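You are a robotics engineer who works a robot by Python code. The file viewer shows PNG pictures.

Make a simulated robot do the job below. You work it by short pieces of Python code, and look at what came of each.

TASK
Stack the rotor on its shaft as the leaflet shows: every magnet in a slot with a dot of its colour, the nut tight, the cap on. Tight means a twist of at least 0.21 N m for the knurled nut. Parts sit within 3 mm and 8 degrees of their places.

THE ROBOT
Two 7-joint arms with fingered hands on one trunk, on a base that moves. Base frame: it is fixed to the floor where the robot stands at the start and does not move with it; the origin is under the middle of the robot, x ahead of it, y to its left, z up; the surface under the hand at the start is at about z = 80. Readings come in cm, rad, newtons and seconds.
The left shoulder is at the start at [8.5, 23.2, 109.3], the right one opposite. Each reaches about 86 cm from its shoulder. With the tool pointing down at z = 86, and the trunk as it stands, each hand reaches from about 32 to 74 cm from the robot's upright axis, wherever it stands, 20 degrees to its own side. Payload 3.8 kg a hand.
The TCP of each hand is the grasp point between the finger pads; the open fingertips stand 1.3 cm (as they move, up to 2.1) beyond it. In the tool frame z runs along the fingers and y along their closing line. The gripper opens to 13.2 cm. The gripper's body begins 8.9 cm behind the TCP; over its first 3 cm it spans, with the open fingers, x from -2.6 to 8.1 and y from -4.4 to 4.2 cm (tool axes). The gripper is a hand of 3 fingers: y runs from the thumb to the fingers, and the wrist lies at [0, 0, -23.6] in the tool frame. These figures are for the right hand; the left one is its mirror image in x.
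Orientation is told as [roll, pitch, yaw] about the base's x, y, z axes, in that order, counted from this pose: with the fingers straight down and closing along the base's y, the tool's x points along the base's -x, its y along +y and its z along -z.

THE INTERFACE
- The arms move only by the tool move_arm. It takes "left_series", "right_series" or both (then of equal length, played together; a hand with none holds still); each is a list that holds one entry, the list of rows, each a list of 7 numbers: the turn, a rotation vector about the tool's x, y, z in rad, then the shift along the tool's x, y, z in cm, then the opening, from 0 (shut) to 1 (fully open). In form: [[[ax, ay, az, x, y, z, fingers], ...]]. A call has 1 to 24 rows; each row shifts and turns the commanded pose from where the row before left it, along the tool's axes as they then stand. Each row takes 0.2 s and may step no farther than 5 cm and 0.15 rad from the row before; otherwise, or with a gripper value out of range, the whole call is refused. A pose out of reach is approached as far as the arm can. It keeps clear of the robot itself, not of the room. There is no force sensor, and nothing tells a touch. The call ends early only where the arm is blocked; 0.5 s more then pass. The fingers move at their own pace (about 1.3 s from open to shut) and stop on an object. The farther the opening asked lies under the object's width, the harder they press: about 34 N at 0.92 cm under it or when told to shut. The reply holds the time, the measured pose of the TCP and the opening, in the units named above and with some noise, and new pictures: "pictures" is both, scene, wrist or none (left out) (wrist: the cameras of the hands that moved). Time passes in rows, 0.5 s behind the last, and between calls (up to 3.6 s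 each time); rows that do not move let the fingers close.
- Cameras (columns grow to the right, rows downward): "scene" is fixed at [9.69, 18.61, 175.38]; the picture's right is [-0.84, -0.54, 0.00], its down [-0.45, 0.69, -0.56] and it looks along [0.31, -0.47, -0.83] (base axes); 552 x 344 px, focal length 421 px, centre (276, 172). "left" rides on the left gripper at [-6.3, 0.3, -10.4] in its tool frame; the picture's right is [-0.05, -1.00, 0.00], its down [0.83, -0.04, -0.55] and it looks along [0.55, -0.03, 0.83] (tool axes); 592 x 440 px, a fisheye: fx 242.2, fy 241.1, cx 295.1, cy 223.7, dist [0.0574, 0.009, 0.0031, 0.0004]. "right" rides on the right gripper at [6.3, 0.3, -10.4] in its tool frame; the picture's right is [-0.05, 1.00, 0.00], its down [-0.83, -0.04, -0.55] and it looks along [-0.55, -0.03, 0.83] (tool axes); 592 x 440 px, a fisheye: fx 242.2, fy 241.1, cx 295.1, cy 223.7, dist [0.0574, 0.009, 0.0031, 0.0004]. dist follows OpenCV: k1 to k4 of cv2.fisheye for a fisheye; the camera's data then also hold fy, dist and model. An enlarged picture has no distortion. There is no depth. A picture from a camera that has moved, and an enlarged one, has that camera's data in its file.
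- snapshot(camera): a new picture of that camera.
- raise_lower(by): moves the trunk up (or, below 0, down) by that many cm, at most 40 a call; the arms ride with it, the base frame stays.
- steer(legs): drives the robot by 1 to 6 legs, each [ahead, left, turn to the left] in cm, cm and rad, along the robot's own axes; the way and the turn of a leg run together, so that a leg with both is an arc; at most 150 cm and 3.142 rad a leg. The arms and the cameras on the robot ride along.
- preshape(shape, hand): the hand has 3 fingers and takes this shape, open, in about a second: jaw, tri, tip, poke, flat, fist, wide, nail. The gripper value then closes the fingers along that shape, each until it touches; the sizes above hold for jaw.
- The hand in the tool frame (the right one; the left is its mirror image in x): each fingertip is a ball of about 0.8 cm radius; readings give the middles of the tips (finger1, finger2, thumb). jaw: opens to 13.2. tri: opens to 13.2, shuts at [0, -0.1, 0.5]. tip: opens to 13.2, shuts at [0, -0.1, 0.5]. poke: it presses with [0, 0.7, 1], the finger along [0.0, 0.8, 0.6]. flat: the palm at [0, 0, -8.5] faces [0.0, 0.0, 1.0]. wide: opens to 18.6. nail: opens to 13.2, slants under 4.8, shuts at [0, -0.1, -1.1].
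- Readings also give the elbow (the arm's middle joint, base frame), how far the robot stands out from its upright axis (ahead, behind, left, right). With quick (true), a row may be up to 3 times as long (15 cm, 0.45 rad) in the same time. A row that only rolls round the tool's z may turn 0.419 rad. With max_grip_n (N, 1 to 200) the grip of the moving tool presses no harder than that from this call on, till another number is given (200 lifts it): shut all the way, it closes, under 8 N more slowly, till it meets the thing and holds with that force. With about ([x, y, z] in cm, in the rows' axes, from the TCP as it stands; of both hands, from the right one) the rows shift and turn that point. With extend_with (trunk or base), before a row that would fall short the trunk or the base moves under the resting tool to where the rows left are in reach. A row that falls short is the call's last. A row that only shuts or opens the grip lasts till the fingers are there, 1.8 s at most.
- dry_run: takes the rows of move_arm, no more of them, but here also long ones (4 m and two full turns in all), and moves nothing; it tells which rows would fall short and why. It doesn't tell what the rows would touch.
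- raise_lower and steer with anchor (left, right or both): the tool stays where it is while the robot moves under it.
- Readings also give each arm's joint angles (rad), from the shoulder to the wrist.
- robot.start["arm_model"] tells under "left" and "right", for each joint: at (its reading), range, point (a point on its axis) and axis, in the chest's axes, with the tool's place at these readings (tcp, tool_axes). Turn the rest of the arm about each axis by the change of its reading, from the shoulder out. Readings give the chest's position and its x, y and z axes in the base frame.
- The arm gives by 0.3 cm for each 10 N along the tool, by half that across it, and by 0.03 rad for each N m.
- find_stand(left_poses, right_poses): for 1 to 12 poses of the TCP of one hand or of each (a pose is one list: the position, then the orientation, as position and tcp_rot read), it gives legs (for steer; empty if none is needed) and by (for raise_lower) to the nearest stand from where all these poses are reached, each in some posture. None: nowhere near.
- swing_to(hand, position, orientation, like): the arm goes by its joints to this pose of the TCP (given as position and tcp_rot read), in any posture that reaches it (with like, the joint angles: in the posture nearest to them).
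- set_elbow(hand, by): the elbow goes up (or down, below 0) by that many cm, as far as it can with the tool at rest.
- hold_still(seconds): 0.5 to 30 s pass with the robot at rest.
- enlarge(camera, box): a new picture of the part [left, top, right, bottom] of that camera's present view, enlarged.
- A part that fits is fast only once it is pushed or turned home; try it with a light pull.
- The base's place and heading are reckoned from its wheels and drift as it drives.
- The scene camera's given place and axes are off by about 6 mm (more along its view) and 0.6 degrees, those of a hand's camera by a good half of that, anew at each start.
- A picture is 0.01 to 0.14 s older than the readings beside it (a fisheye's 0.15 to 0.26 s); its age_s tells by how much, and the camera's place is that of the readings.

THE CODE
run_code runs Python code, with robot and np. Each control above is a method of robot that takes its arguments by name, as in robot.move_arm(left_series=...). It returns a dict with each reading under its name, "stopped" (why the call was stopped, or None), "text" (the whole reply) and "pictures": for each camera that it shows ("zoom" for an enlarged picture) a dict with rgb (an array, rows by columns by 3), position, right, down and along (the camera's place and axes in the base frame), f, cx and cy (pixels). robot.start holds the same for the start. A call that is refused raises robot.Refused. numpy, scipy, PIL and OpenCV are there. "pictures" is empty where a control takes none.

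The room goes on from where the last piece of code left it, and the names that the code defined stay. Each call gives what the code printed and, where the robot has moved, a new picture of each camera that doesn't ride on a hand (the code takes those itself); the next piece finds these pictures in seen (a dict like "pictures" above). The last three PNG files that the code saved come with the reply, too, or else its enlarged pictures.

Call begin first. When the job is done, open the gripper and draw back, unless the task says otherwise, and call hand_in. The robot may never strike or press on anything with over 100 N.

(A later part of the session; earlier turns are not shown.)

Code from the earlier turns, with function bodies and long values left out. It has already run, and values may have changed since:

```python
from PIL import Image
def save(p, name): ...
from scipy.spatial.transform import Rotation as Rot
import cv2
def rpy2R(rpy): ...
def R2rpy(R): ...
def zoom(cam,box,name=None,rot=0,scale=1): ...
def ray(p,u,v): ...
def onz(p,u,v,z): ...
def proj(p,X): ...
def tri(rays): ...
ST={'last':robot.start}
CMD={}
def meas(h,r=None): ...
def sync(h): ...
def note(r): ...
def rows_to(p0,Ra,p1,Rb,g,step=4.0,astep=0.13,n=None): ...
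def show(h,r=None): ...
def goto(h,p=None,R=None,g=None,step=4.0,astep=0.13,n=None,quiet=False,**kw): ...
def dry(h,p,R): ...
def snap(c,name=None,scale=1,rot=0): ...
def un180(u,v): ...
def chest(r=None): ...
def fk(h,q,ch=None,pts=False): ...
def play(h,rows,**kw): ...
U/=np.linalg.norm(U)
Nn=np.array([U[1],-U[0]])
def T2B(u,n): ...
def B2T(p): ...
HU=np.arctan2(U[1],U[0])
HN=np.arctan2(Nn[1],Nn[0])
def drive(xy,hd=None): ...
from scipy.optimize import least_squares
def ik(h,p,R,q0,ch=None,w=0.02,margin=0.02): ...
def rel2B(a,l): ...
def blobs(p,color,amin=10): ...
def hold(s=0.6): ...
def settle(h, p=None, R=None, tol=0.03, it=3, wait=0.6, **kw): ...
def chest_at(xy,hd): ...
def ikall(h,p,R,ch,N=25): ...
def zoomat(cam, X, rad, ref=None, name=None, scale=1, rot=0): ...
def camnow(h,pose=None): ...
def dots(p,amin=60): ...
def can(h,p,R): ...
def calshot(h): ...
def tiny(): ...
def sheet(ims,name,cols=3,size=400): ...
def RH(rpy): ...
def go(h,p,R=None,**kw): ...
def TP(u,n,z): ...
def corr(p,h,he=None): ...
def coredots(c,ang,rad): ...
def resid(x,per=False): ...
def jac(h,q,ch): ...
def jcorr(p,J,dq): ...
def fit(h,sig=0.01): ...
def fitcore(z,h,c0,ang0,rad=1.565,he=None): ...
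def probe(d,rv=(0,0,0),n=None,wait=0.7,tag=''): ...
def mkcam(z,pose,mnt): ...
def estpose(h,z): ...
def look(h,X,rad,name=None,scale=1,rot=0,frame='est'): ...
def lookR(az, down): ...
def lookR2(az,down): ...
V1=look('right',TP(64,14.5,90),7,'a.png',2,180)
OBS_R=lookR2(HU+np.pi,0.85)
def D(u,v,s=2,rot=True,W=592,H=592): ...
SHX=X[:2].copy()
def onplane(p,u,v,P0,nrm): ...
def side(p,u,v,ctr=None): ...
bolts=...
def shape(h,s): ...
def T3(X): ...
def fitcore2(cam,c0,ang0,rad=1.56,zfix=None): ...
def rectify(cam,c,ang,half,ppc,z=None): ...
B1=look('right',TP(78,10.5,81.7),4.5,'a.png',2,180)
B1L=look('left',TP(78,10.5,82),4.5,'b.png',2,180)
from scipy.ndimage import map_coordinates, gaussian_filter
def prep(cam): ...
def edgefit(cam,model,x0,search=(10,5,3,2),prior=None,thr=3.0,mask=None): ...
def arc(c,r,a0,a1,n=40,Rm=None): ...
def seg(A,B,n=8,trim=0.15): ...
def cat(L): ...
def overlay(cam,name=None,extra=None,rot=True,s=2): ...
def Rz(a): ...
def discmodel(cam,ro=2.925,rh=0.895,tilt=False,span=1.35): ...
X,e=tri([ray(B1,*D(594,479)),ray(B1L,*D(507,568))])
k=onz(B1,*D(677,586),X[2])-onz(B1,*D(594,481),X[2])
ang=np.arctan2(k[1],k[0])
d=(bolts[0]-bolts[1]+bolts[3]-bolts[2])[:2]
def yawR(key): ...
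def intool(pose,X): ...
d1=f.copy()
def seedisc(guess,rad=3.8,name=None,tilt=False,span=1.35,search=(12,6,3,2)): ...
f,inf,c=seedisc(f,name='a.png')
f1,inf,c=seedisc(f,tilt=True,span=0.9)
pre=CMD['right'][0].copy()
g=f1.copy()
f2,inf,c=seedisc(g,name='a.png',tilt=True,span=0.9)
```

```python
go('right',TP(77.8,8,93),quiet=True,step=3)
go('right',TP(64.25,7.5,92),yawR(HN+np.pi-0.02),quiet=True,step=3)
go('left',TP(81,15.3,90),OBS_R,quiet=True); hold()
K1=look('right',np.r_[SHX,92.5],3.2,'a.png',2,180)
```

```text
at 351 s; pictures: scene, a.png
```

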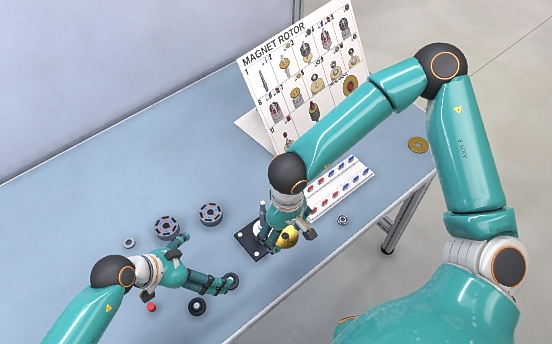

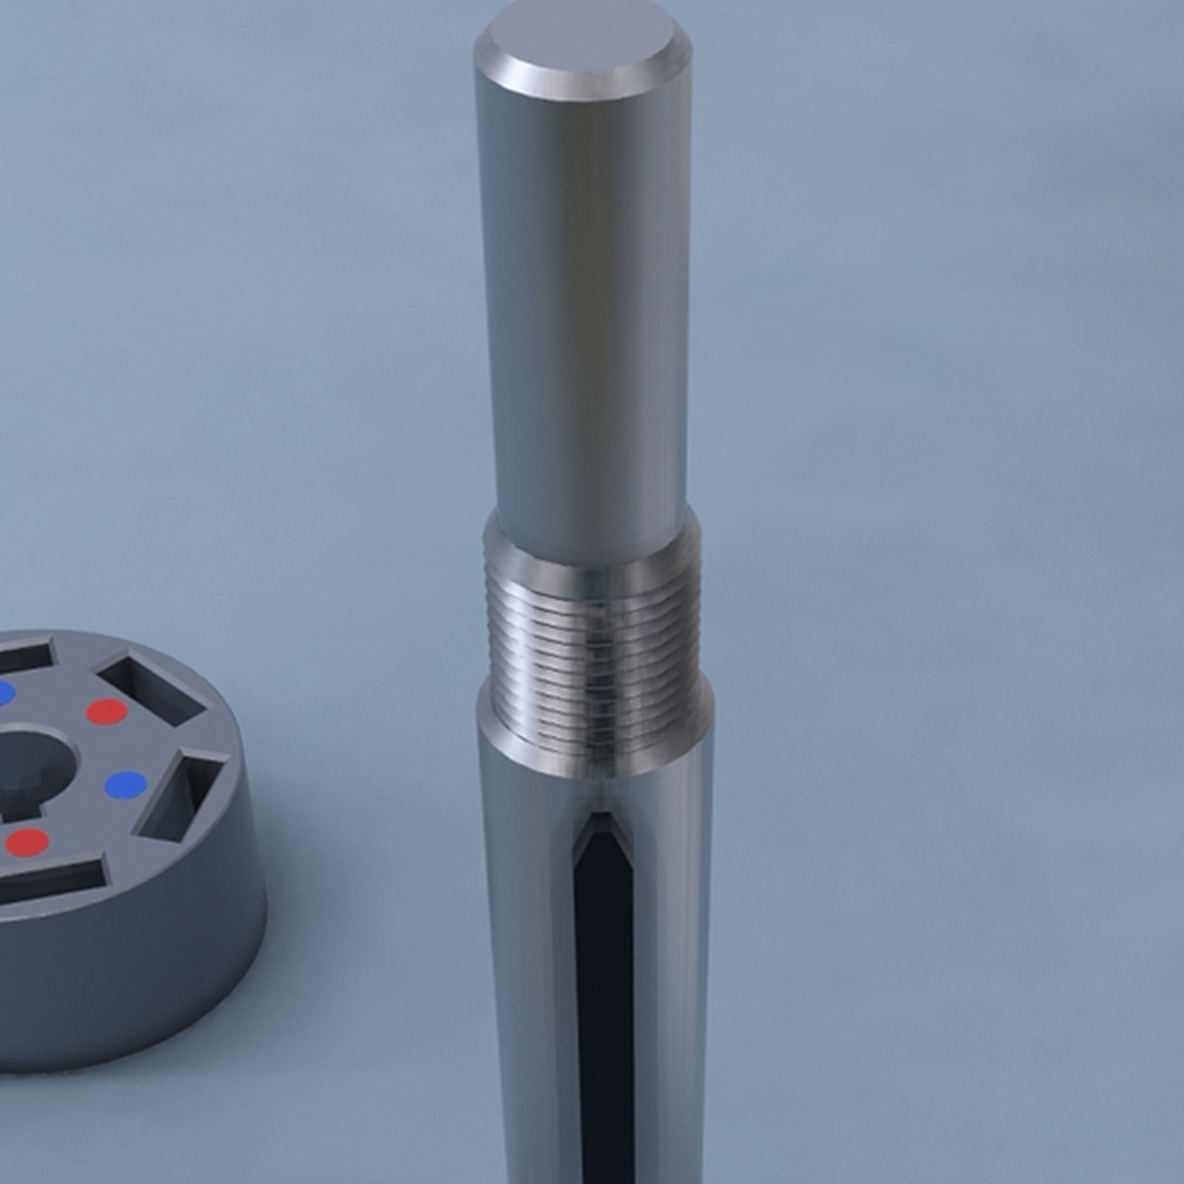

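```python
def sil(cam,c,r,z0,z1,n=12,lean=(0,0),zr=90):
    d=cam['position'][:2]-np.array(c[:2]); a=np.arctan2(d[1],d[0]); b=np.arccos(r/np.linalg.norm(d)); L=[]
    for s in (1,-1):
        q=np.array(c[:2])+r*np.array([np.cos(a+s*b),np.sin(a+s*b)])
        L.append(seg(np.r_[q+np.array(lean)*(z0-zr),z0],np.r_[q+np.array(lean)*(z1-zr),z1],n,0))
    return L
def camaz(cam,c):
    d=cam['position'][:2]-np.array(c[:2]); return np.arctan2(d[1],d[0])
def shaftm(x):
    c=x[:2]; k=x[2]; er=np.array([np.cos(k),np.sin(k)]); et=np.array([-er[1],er[0]])
    L=sil(K1,c,x[3],93.6,95.6,20)+sil(K1,c,x[4],88.3,91.6,25)
    for s in (1,-1):
        q=c+1.0*er+s*x[5]*et; L.append(seg(np.r_[q,88.8],np.r_[q,91.1],20,0))
    return cat(L)
x,inf=edgefit(K1,shaftm,np.r_[SHX,HN+np.pi-0.02,0.6,0.8,0.2],search=(15,8,4,2),prior=lambda y:[((y[:2]-SHX)@Nn)*30],thr=2)
print(x,inf,B2T(x[:2]),'key rel',x[2]-HN-np.pi); overlay(K1,'a.png',s=1)
KEY=x[2]
V3=look('left',np.r_[SHX,91],5.5)
def shaftL(x):
    L=sil(V3,x[:2],x[2],93.6,95.6,25,lean=x[4]*Nn)+sil(V3,x[:2],x[3],87,91.5,25,lean=x[4]*Nn)[1:]
    return cat(L)
x,inf=edgefit(V3,shaftL,np.r_[SHX,0.6,0.8,0],search=(10,5,3,2),prior=lambda y:[((y[:2]-SHX)@U)*30,(y[3]-0.8)*300],thr=2); print(x,inf,B2T(x[:2])); overlay(V3,'b.png',s=1.5)
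```

```text
[ 37.831 -20.571   2.817   0.576   0.789   0.197] {'med': 0.25, 'inl': 130, 'n': 130} [64.248 15.328] key rel -0.02101698432257848
[ 37.75  -20.575   0.584   0.8    -0.001] {'med': 0.25, 'inl': 69, 'n': 75} [64.22  15.252]
at 351 s; pictures: a.png, b.png
```

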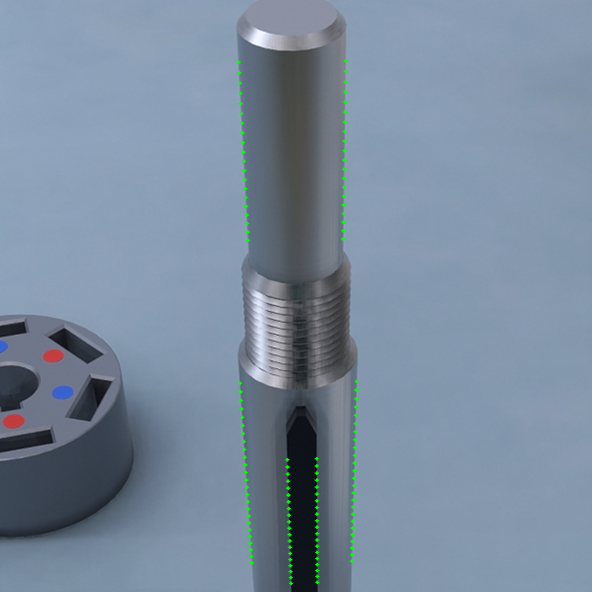

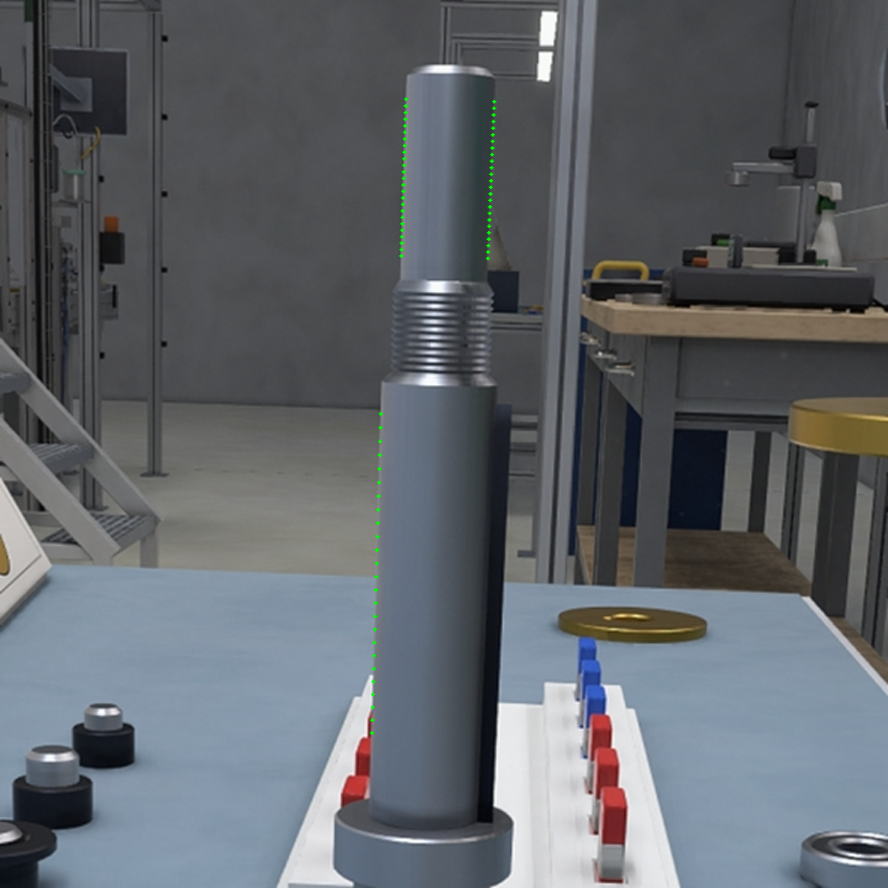

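```python
SHX=T2B(64.24,15.29)
def azim(R): return np.arctan2(R[1,0],R[0,0])
def wrap(a): return (a+np.pi)%(2*np.pi)-np.pi
held=intool(CMD['right'],f2[:3]); dkey=0.03
go('right',TP(64.25,7.5,98.5),quiet=True,step=3)
R=yawR(KEY-dkey)
go('right',np.r_[SHX,97.15]-R@np.r_[held[:2],0],R,quiet=True,step=2); hold()
g=np.r_[CMD['right'][0]+R@held,KEY]
f3,inf,c=seedisc(g,rad=3.6,tilt=True,span=0.9); print(f3,inf,intool(CMD['right'],f3[:3]),wrap(f3[3]-azim(R)))
overlay(c,'a.png',extra=arc(np.r_[SHX,96.05],0.48,0,6.28,30)[0])
L=look('left',np.r_[SHX,95],4,'b.png',2,180); show('right')
```

```text
[ 37.725 -20.51   88.607   3.092   0.093   0.024] {'med': 0.59, 'inl': 32, 'n': 122} [-3.355 13.856  8.543] 0.30470304721961305
right t 355.1 pos [29.78, -32.59, 97.18] rot [-0.007, 0.0, -0.349] w 5.22 stop None
at 355 s; pictures: scene, a.png, b.png
```

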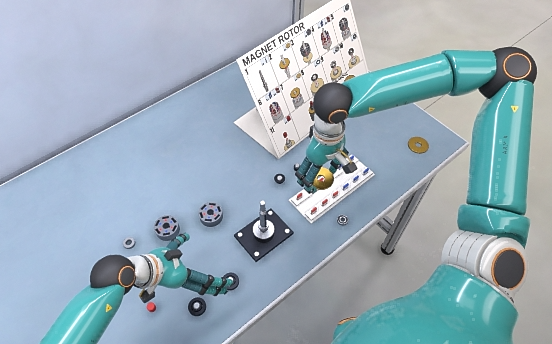

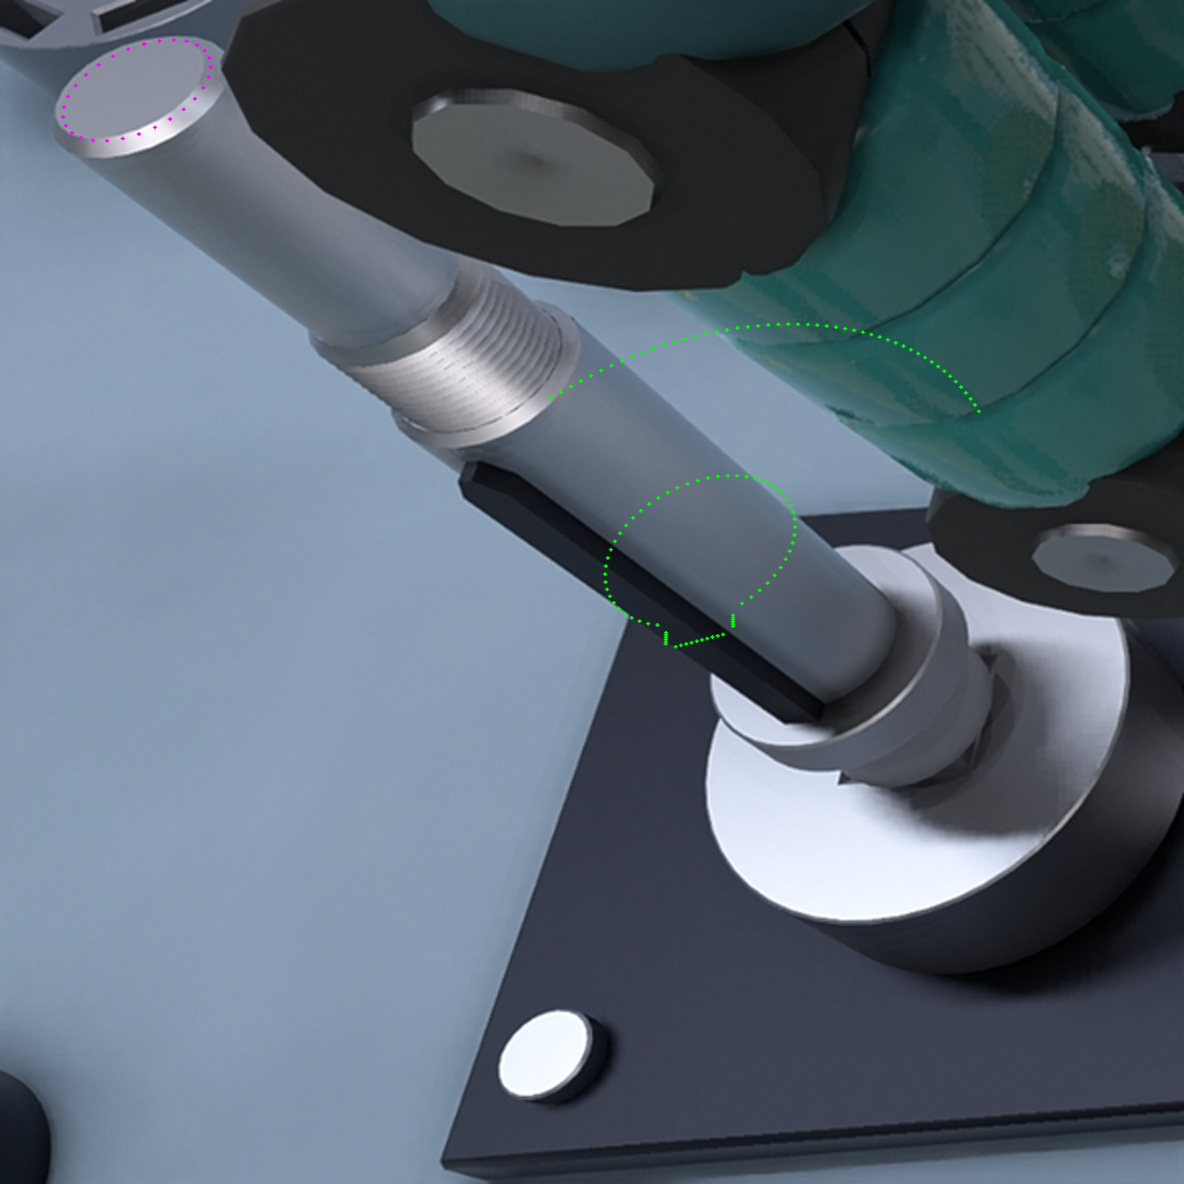

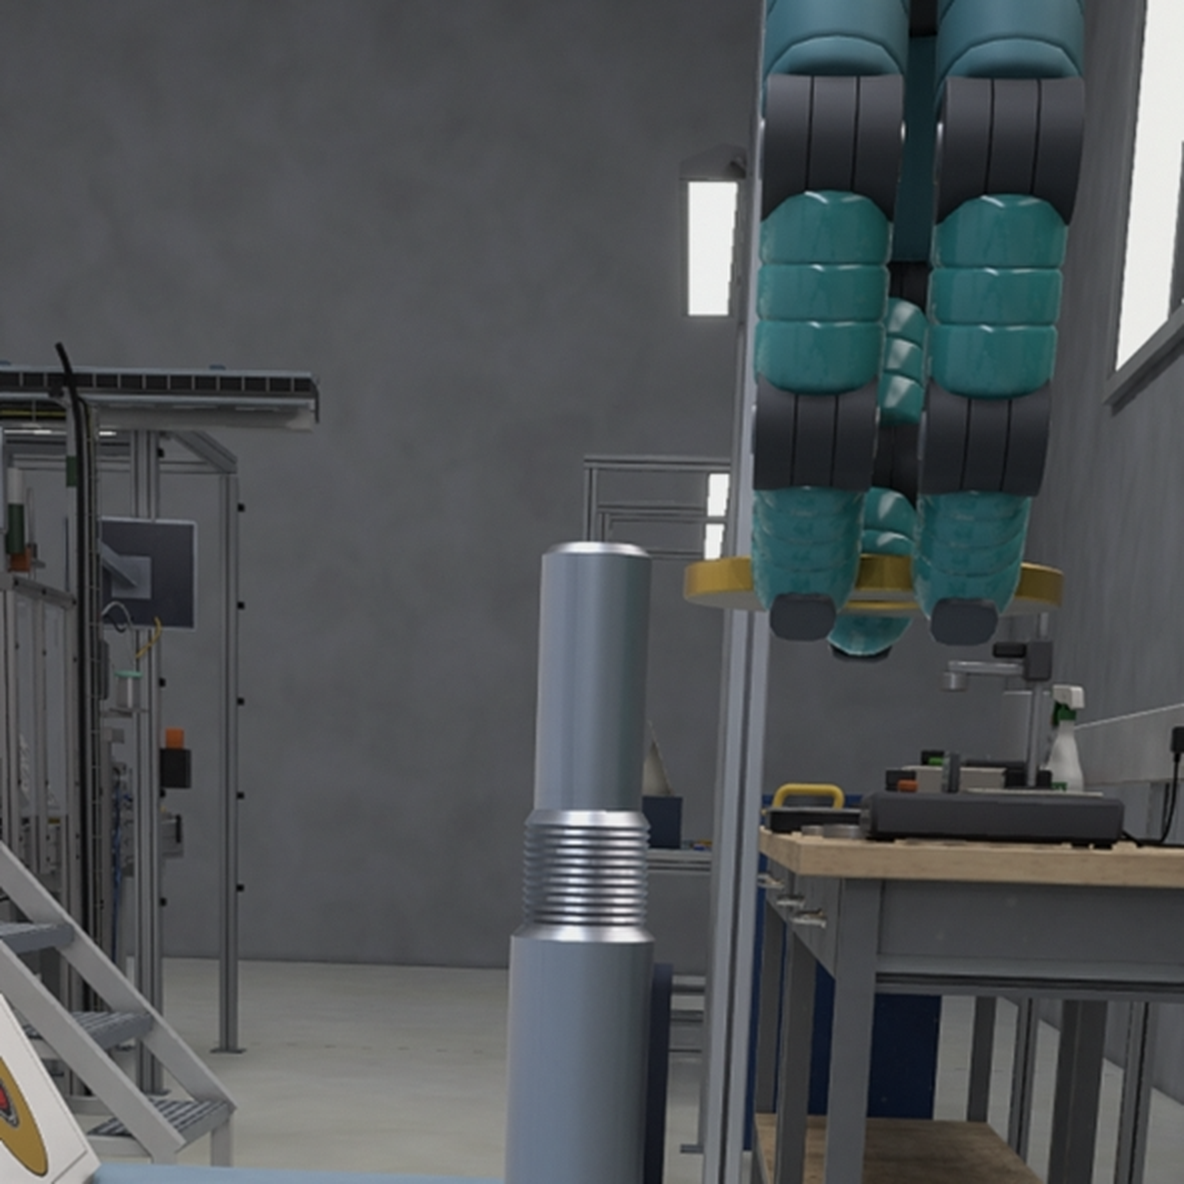

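```python
held=np.array([0.012,0.11,0.177])
goto('right',np.r_[CMD['right'][0][:2],99],quiet=True)
go('right',np.r_[SHX,99]-R@np.r_[held[:2],0],R,quiet=True,step=3)
goto('right',np.r_[CMD['right'][0][:2],97.15],quiet=True,step=1); hold()
g=np.r_[CMD['right'][0]+R@held,KEY]
f3,inf,c=seedisc(g,rad=3.6,tilt=True,span=0.9); print(f3,inf,intool(CMD['right'],f3[:3]),wrap(f3[3]-azim(R)))
overlay(c,'a.png',extra=arc(np.r_[SHX,96.05],0.48,0,6.28,30)[0])
L=look('left',np.r_[SHX,95],4,'b.png',2,180); show('right')
```

```text
[ 37.866 -20.595  96.902   2.743   0.004   0.01 ] {'med': 0.25, 'inl': 97, 'n': 122} [-0.068  0.109  0.248] -0.044246748817827086
right t 358.7 pos [37.57, -20.57, 97.29] rot [0.001, 0.003, -0.35] w 5.21 stop None
at 359 s; pictures: scene, a.png, b.png
```

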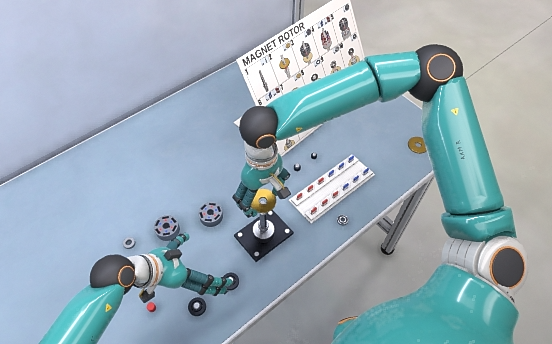

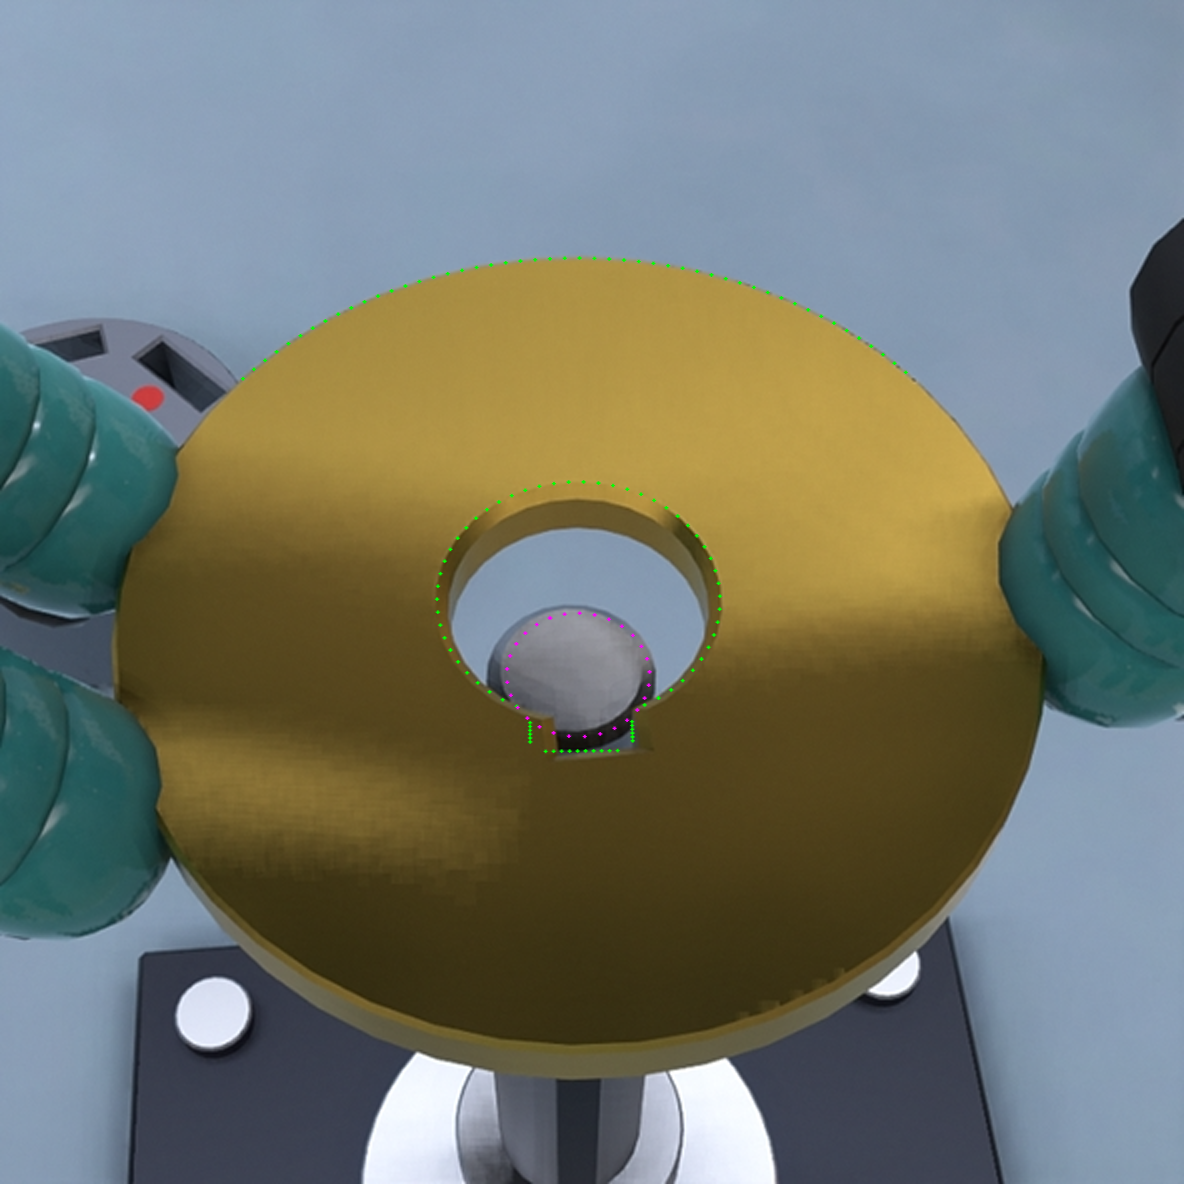

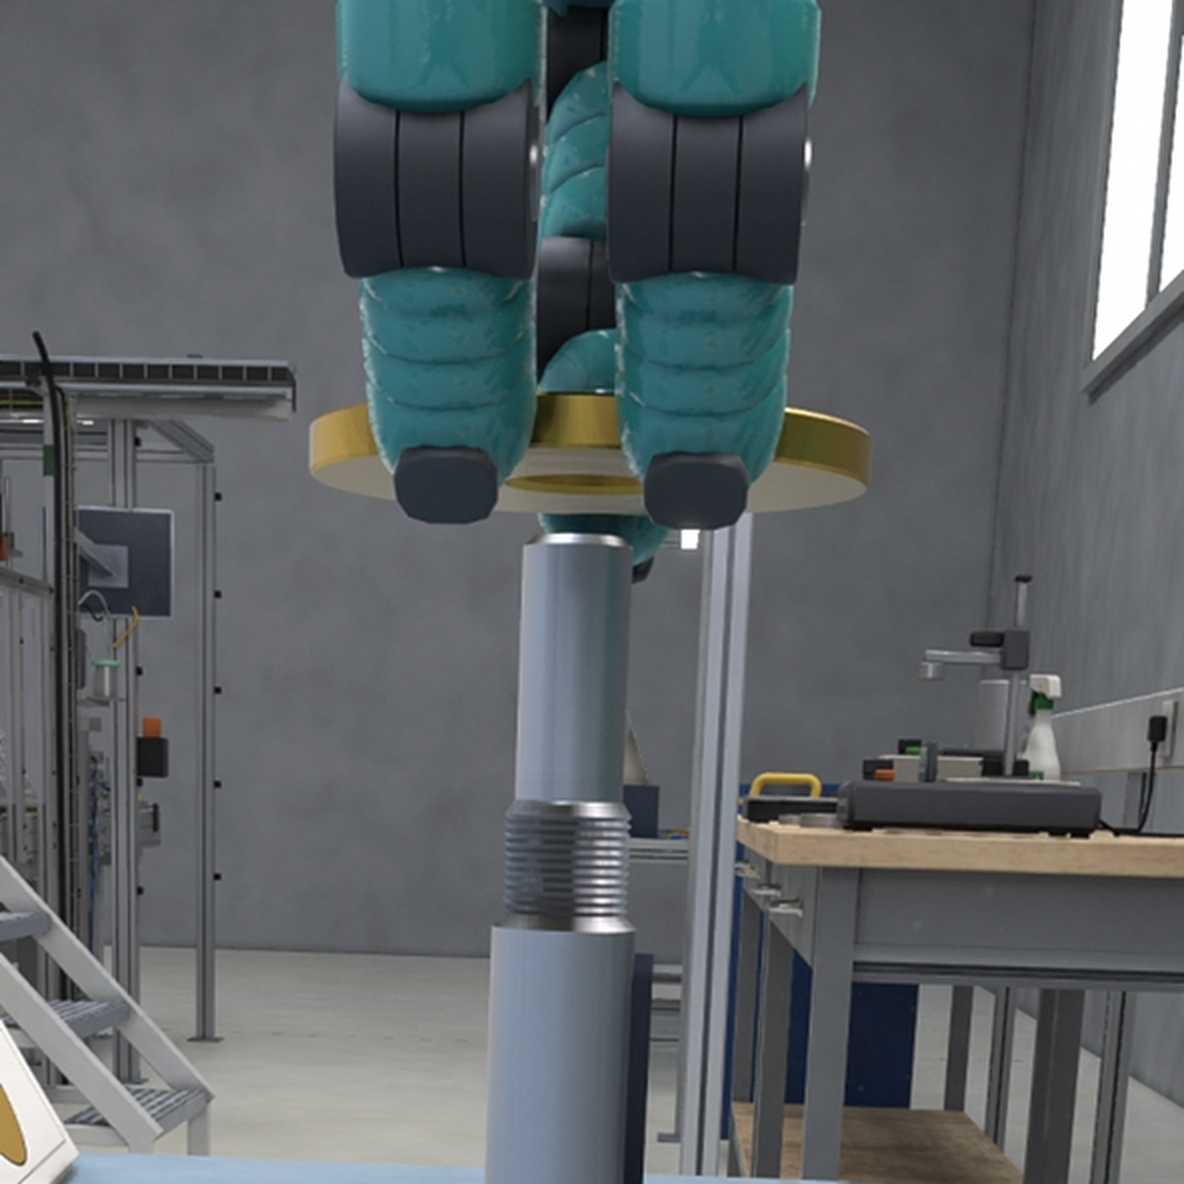

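```python
def mv(h,du=0,dn=0,dz=0,dyaw=0,**kw):
    p,R=CMD[h]; kw.setdefault('quiet',True)
    return goto(h,p+np.r_[du*U+dn*Nn,dz],Rz(dyaw)@R,**kw)
mv('right',0.05,0.11,0)
goto('right',np.r_[CMD['right'][0][:2],92.9],step=0.7); hold()
c=look('right',CMD['right'][0]+CMD['right'][1]@held,2.2,'a.png',1.5,180,frame='cmd')
L=look('left',np.r_[SHX,92.5],3.5,'b.png',2,180); show('right')
```

```text
right t 361.2 pos [38.0, -20.69, 92.89] rot [0.001, 0.003, -0.35] w 5.21 stop None
   err [ 0.115 -0.031 -0.01 ] [0.002 0.002 0.005]
right t 361.8 pos [37.98, -20.69, 92.89] rot [0.001, 0.003, -0.35] w 5.21 stop None
at 362 s; pictures: scene, a.png, b.png
```

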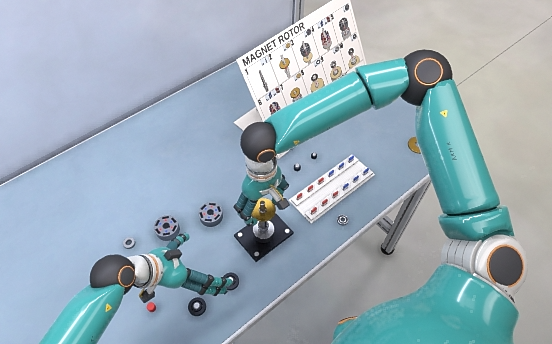

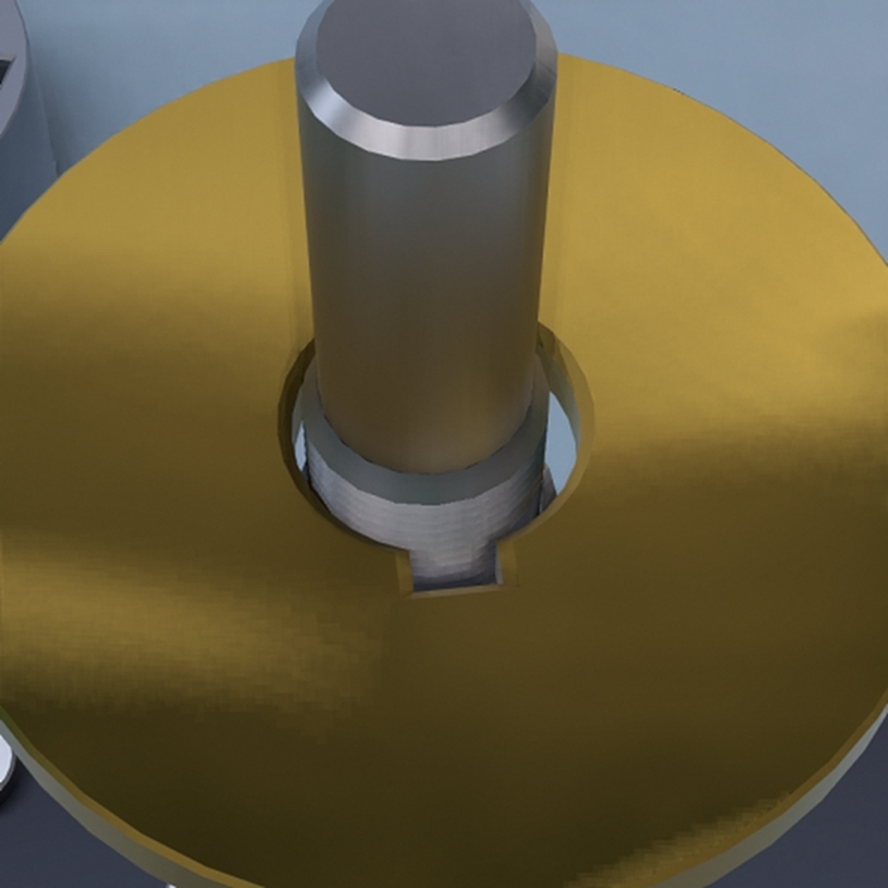

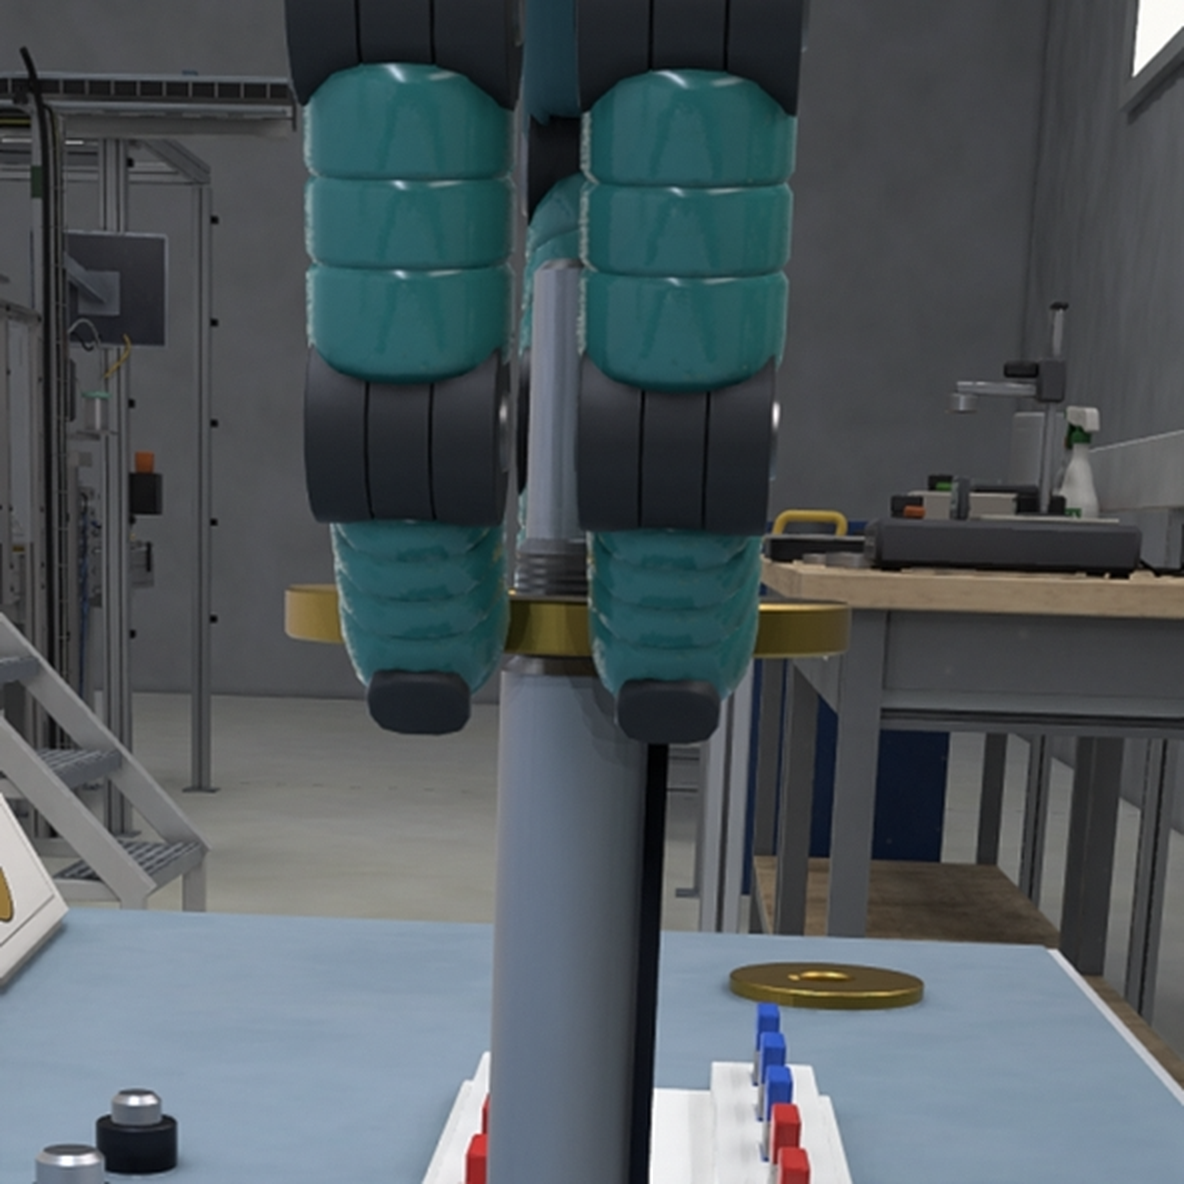

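```python
mv('right',0.06,-0.07,0); mv('right',0,0,-1.4,step=0.2); hold(); show('right')
c=look('right',CMD['right'][0]+CMD['right'][1]@held,3.6,'a.png',1.5,180,frame='cmd')
L=look('left',np.r_[SHX,91.5],3.5,'b.png',1.5,180)
```

```text
right t 364.5 pos [37.7, -20.6, 91.48] rot [0.001, 0.003, -0.35] w 5.21 stop None
at 365 s; pictures: scene, a.png, b.png
```

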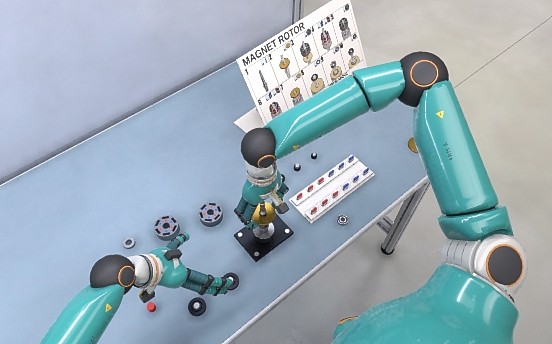

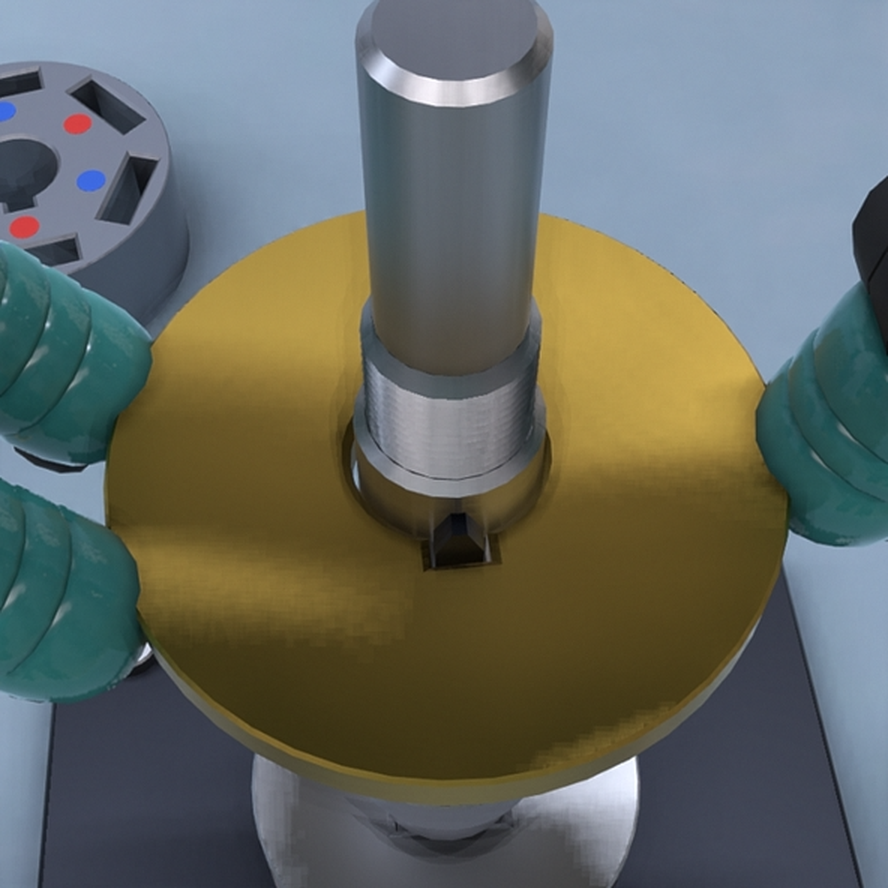

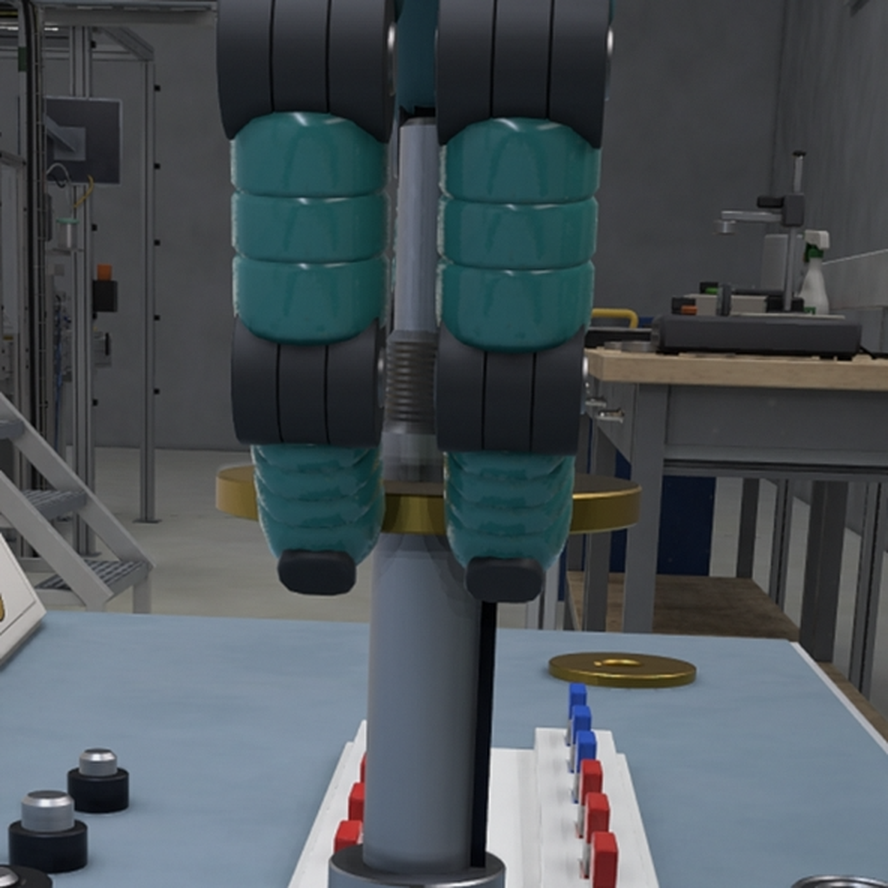

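```python
mv('right',-0.03,0,88.1-CMD['right'][0][2],step=0.4); hold(); show('right')
p=snap('right','a.png',1.5,180)
L=look('left',np.r_[SHX,91],7,'b.png',1.5,180)
```

```text
right t 367.4 pos [37.78, -20.66, 88.16] rot [0.001, 0.003, -0.35] w 5.21 stop None
at 367 s; pictures: scene, a.png, b.png
```

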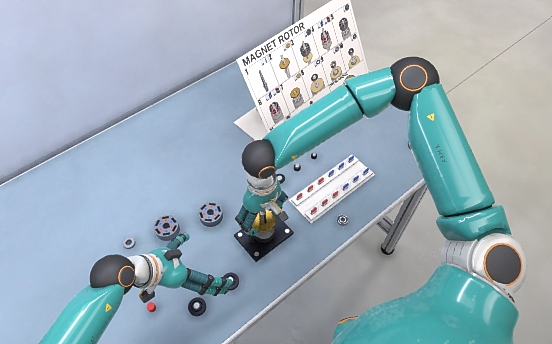

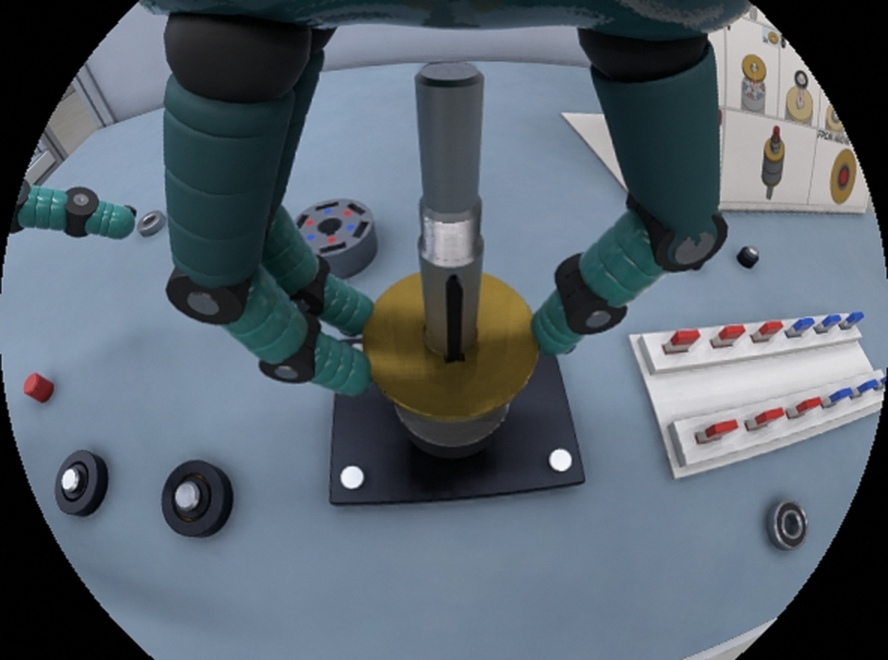

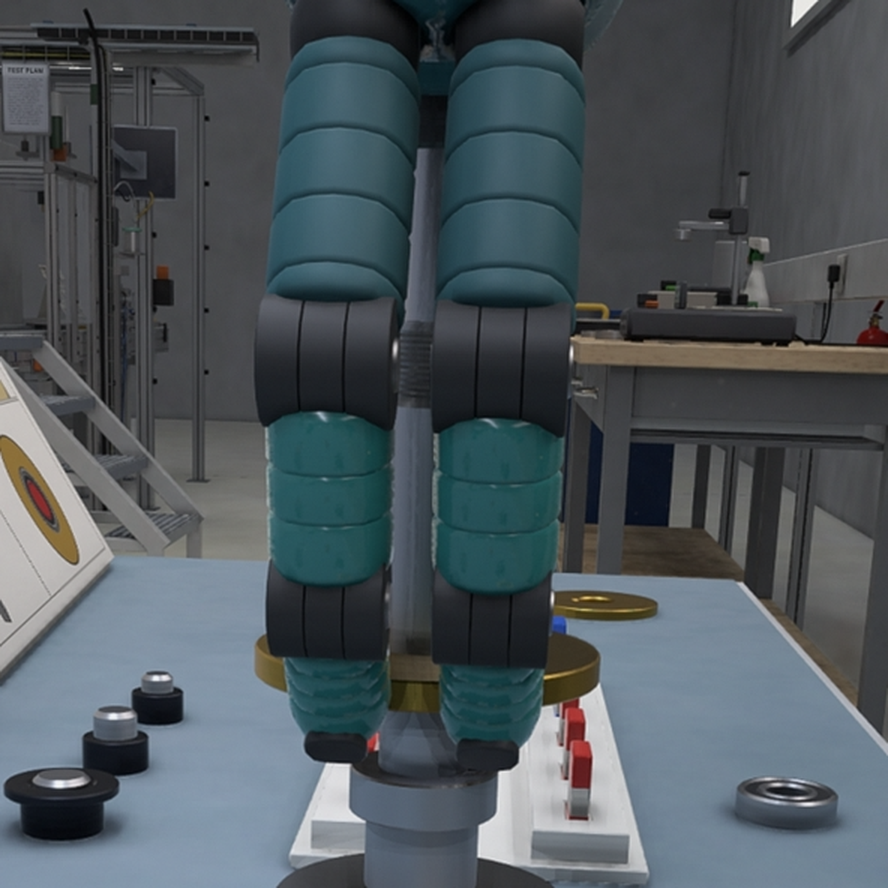

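```python
mv('right',0,0,-0.3,step=0.3); goto('right',g=0.55,quiet=True); hold()
mv('right',0,0,11,step=2.5); hold()
L=look('left',np.r_[SHX,87],4,'b.png',2,180)
c=look('right',np.r_[SHX,86.2],4,'a.png',1.5,180)
```

```text
at 372 s; pictures: scene, b.png, a.png
```

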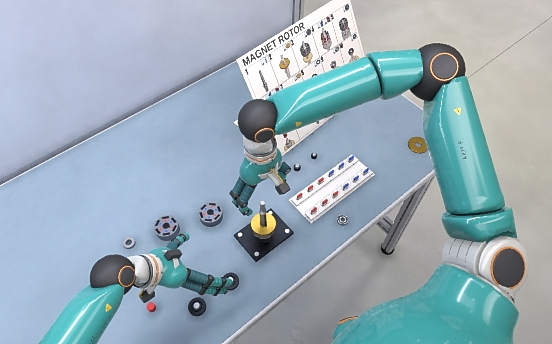

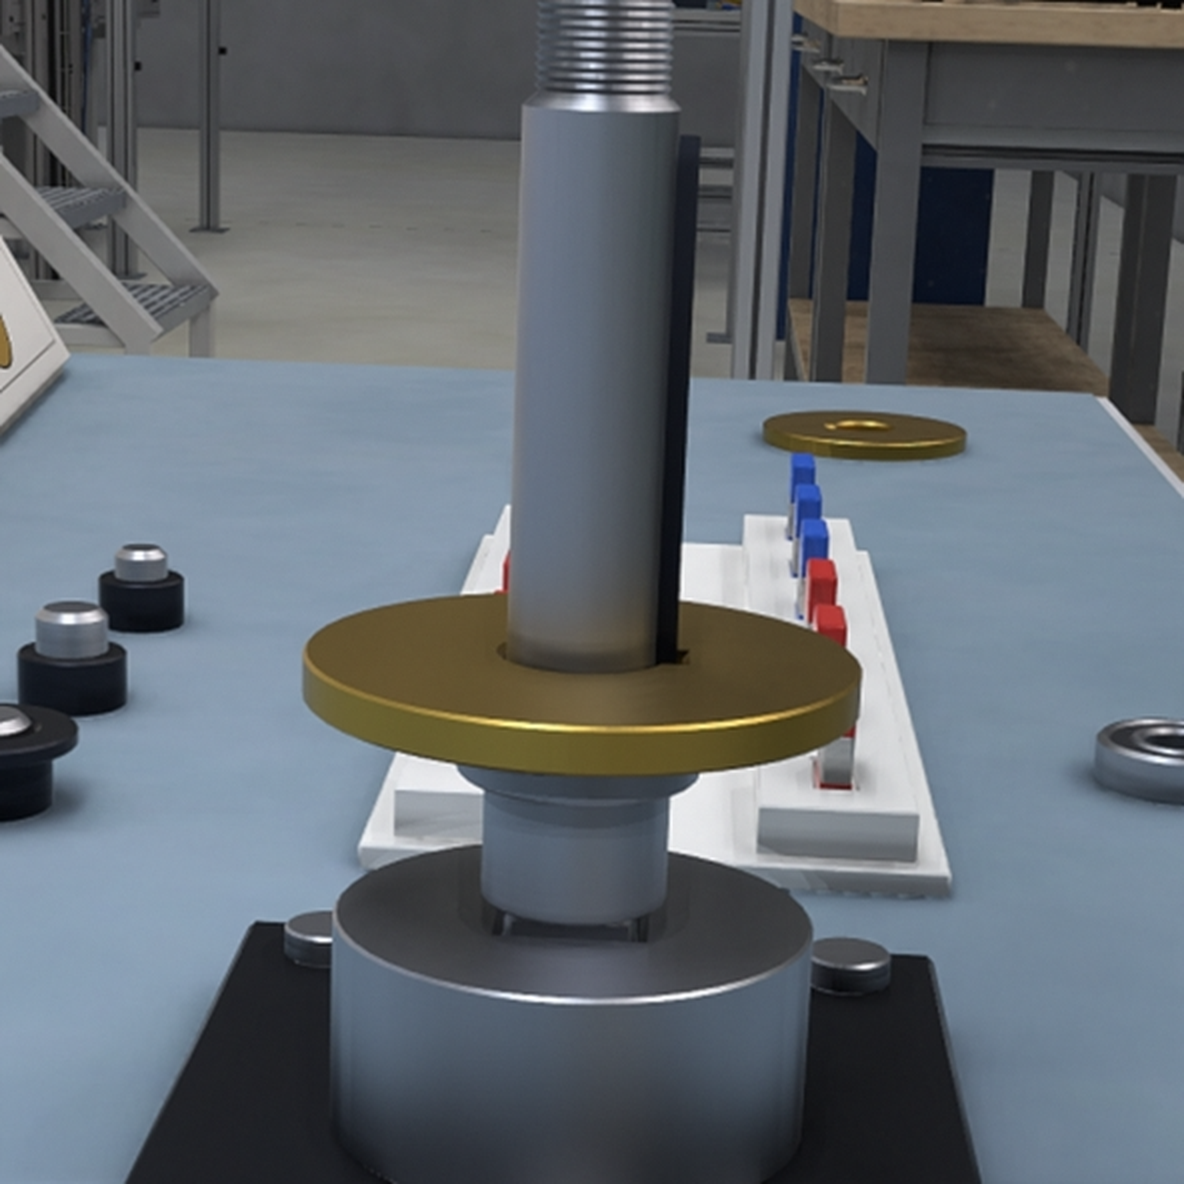

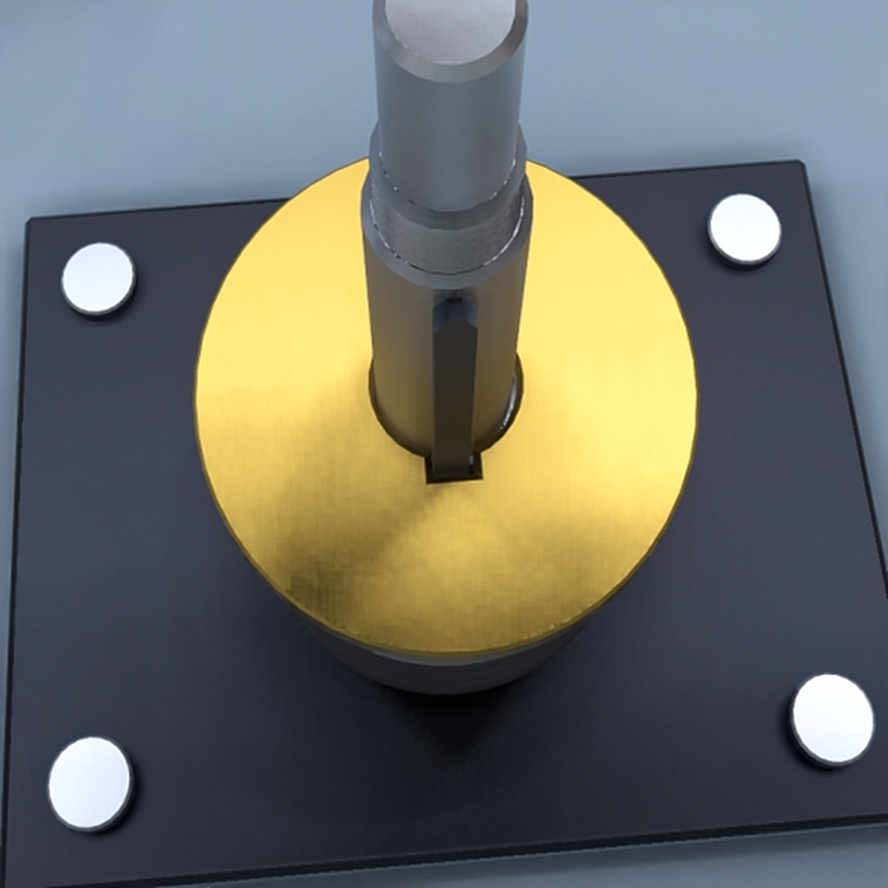

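```python
print('disc top',side(L,*D(585,728),SHX+2.92*U),'bottom',side(L,*D(585,774),SHX+2.92*U),'body top',side(L,*D(600,110),SHX+0.8*U))
mv('left',du=5,dz=2)
cB=np.array([52.1,-17.87,82.42,3.039])
def seecore(h,guess,rad=3.4,frame='cmd',zfix=None):
    c=look(h,guess[:3],rad,frame=frame); f,rm,n=fitcore2(c,guess[:3],guess[3],zfix=zfix); return f,(round(rm,2),n),c
go('right',np.r_[cB[:2],99],yawR(cB[3]),quiet=True,g=0.58)
go('right',np.r_[cB[:2],85],quiet=True,step=3); hold()
f,inf,c=seecore('right',cB); print(f,inf,intool(CMD['right'],f[:3]))
goto('right',np.r_[f[:2],f[2]-0.45]-CMD['right'][1]@[0,0.1,0],yawR(f[3]),step=1,quiet=True); hold()
f,inf,c=seecore('right',f); print(f,inf,intool(CMD['right'],f[:3]),wrap(f[3]-azim(CMD['right'][1])))
goto('right',g=0.0,max_grip_n=18,quiet=True); hold(); show('right')
f,inf,c=seecore('right',f); print(f,inf,intool(CMD['right'],f[:3]),wrap(f[3]-azim(CMD['right'][1])))
mv('right',dz=3,step=1); hold(); f[2]+=3
f,inf,c=seecore('right',f,rad=4.2); print(f,inf,intool(CMD['right'],f[:3]),wrap(f[3]-azim(CMD['right'][1])))
held=intool(CMD['right'],f[:3]); dkey=wrap(f[3]-azim(CMD['right'][1]))
overlay(c,'a.png',s=1.5)
```

```text
disc top [-0.088 86.245] bottom [-0.104 85.789] body top [ 0.005 91.888]
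[ 52.041 -17.753  82.641   3.038] (np.float64(0.1), 6) [0.071 0.111 2.359]
[ 51.978 -17.772  82.655   3.037] (np.float64(0.12), 6) [ 0.061  0.075 -0.464] -0.001157365069469396
right t 379.7 pos [51.96, -18.02, 82.04] rot [-0.001, 0.004, -0.103] w 5.14 stop None
[ 51.959 -17.747  82.666   3.037] (np.float64(0.1), 6) [ 0.083  0.097 -0.475] -0.0008165678615847938
[ 51.947 -17.746  85.646   3.036] (np.float64(0.09), 6) [ 0.094  0.097 -0.455] -0.0026215005875025454
at 381 s; pictures: scene, a.png
```

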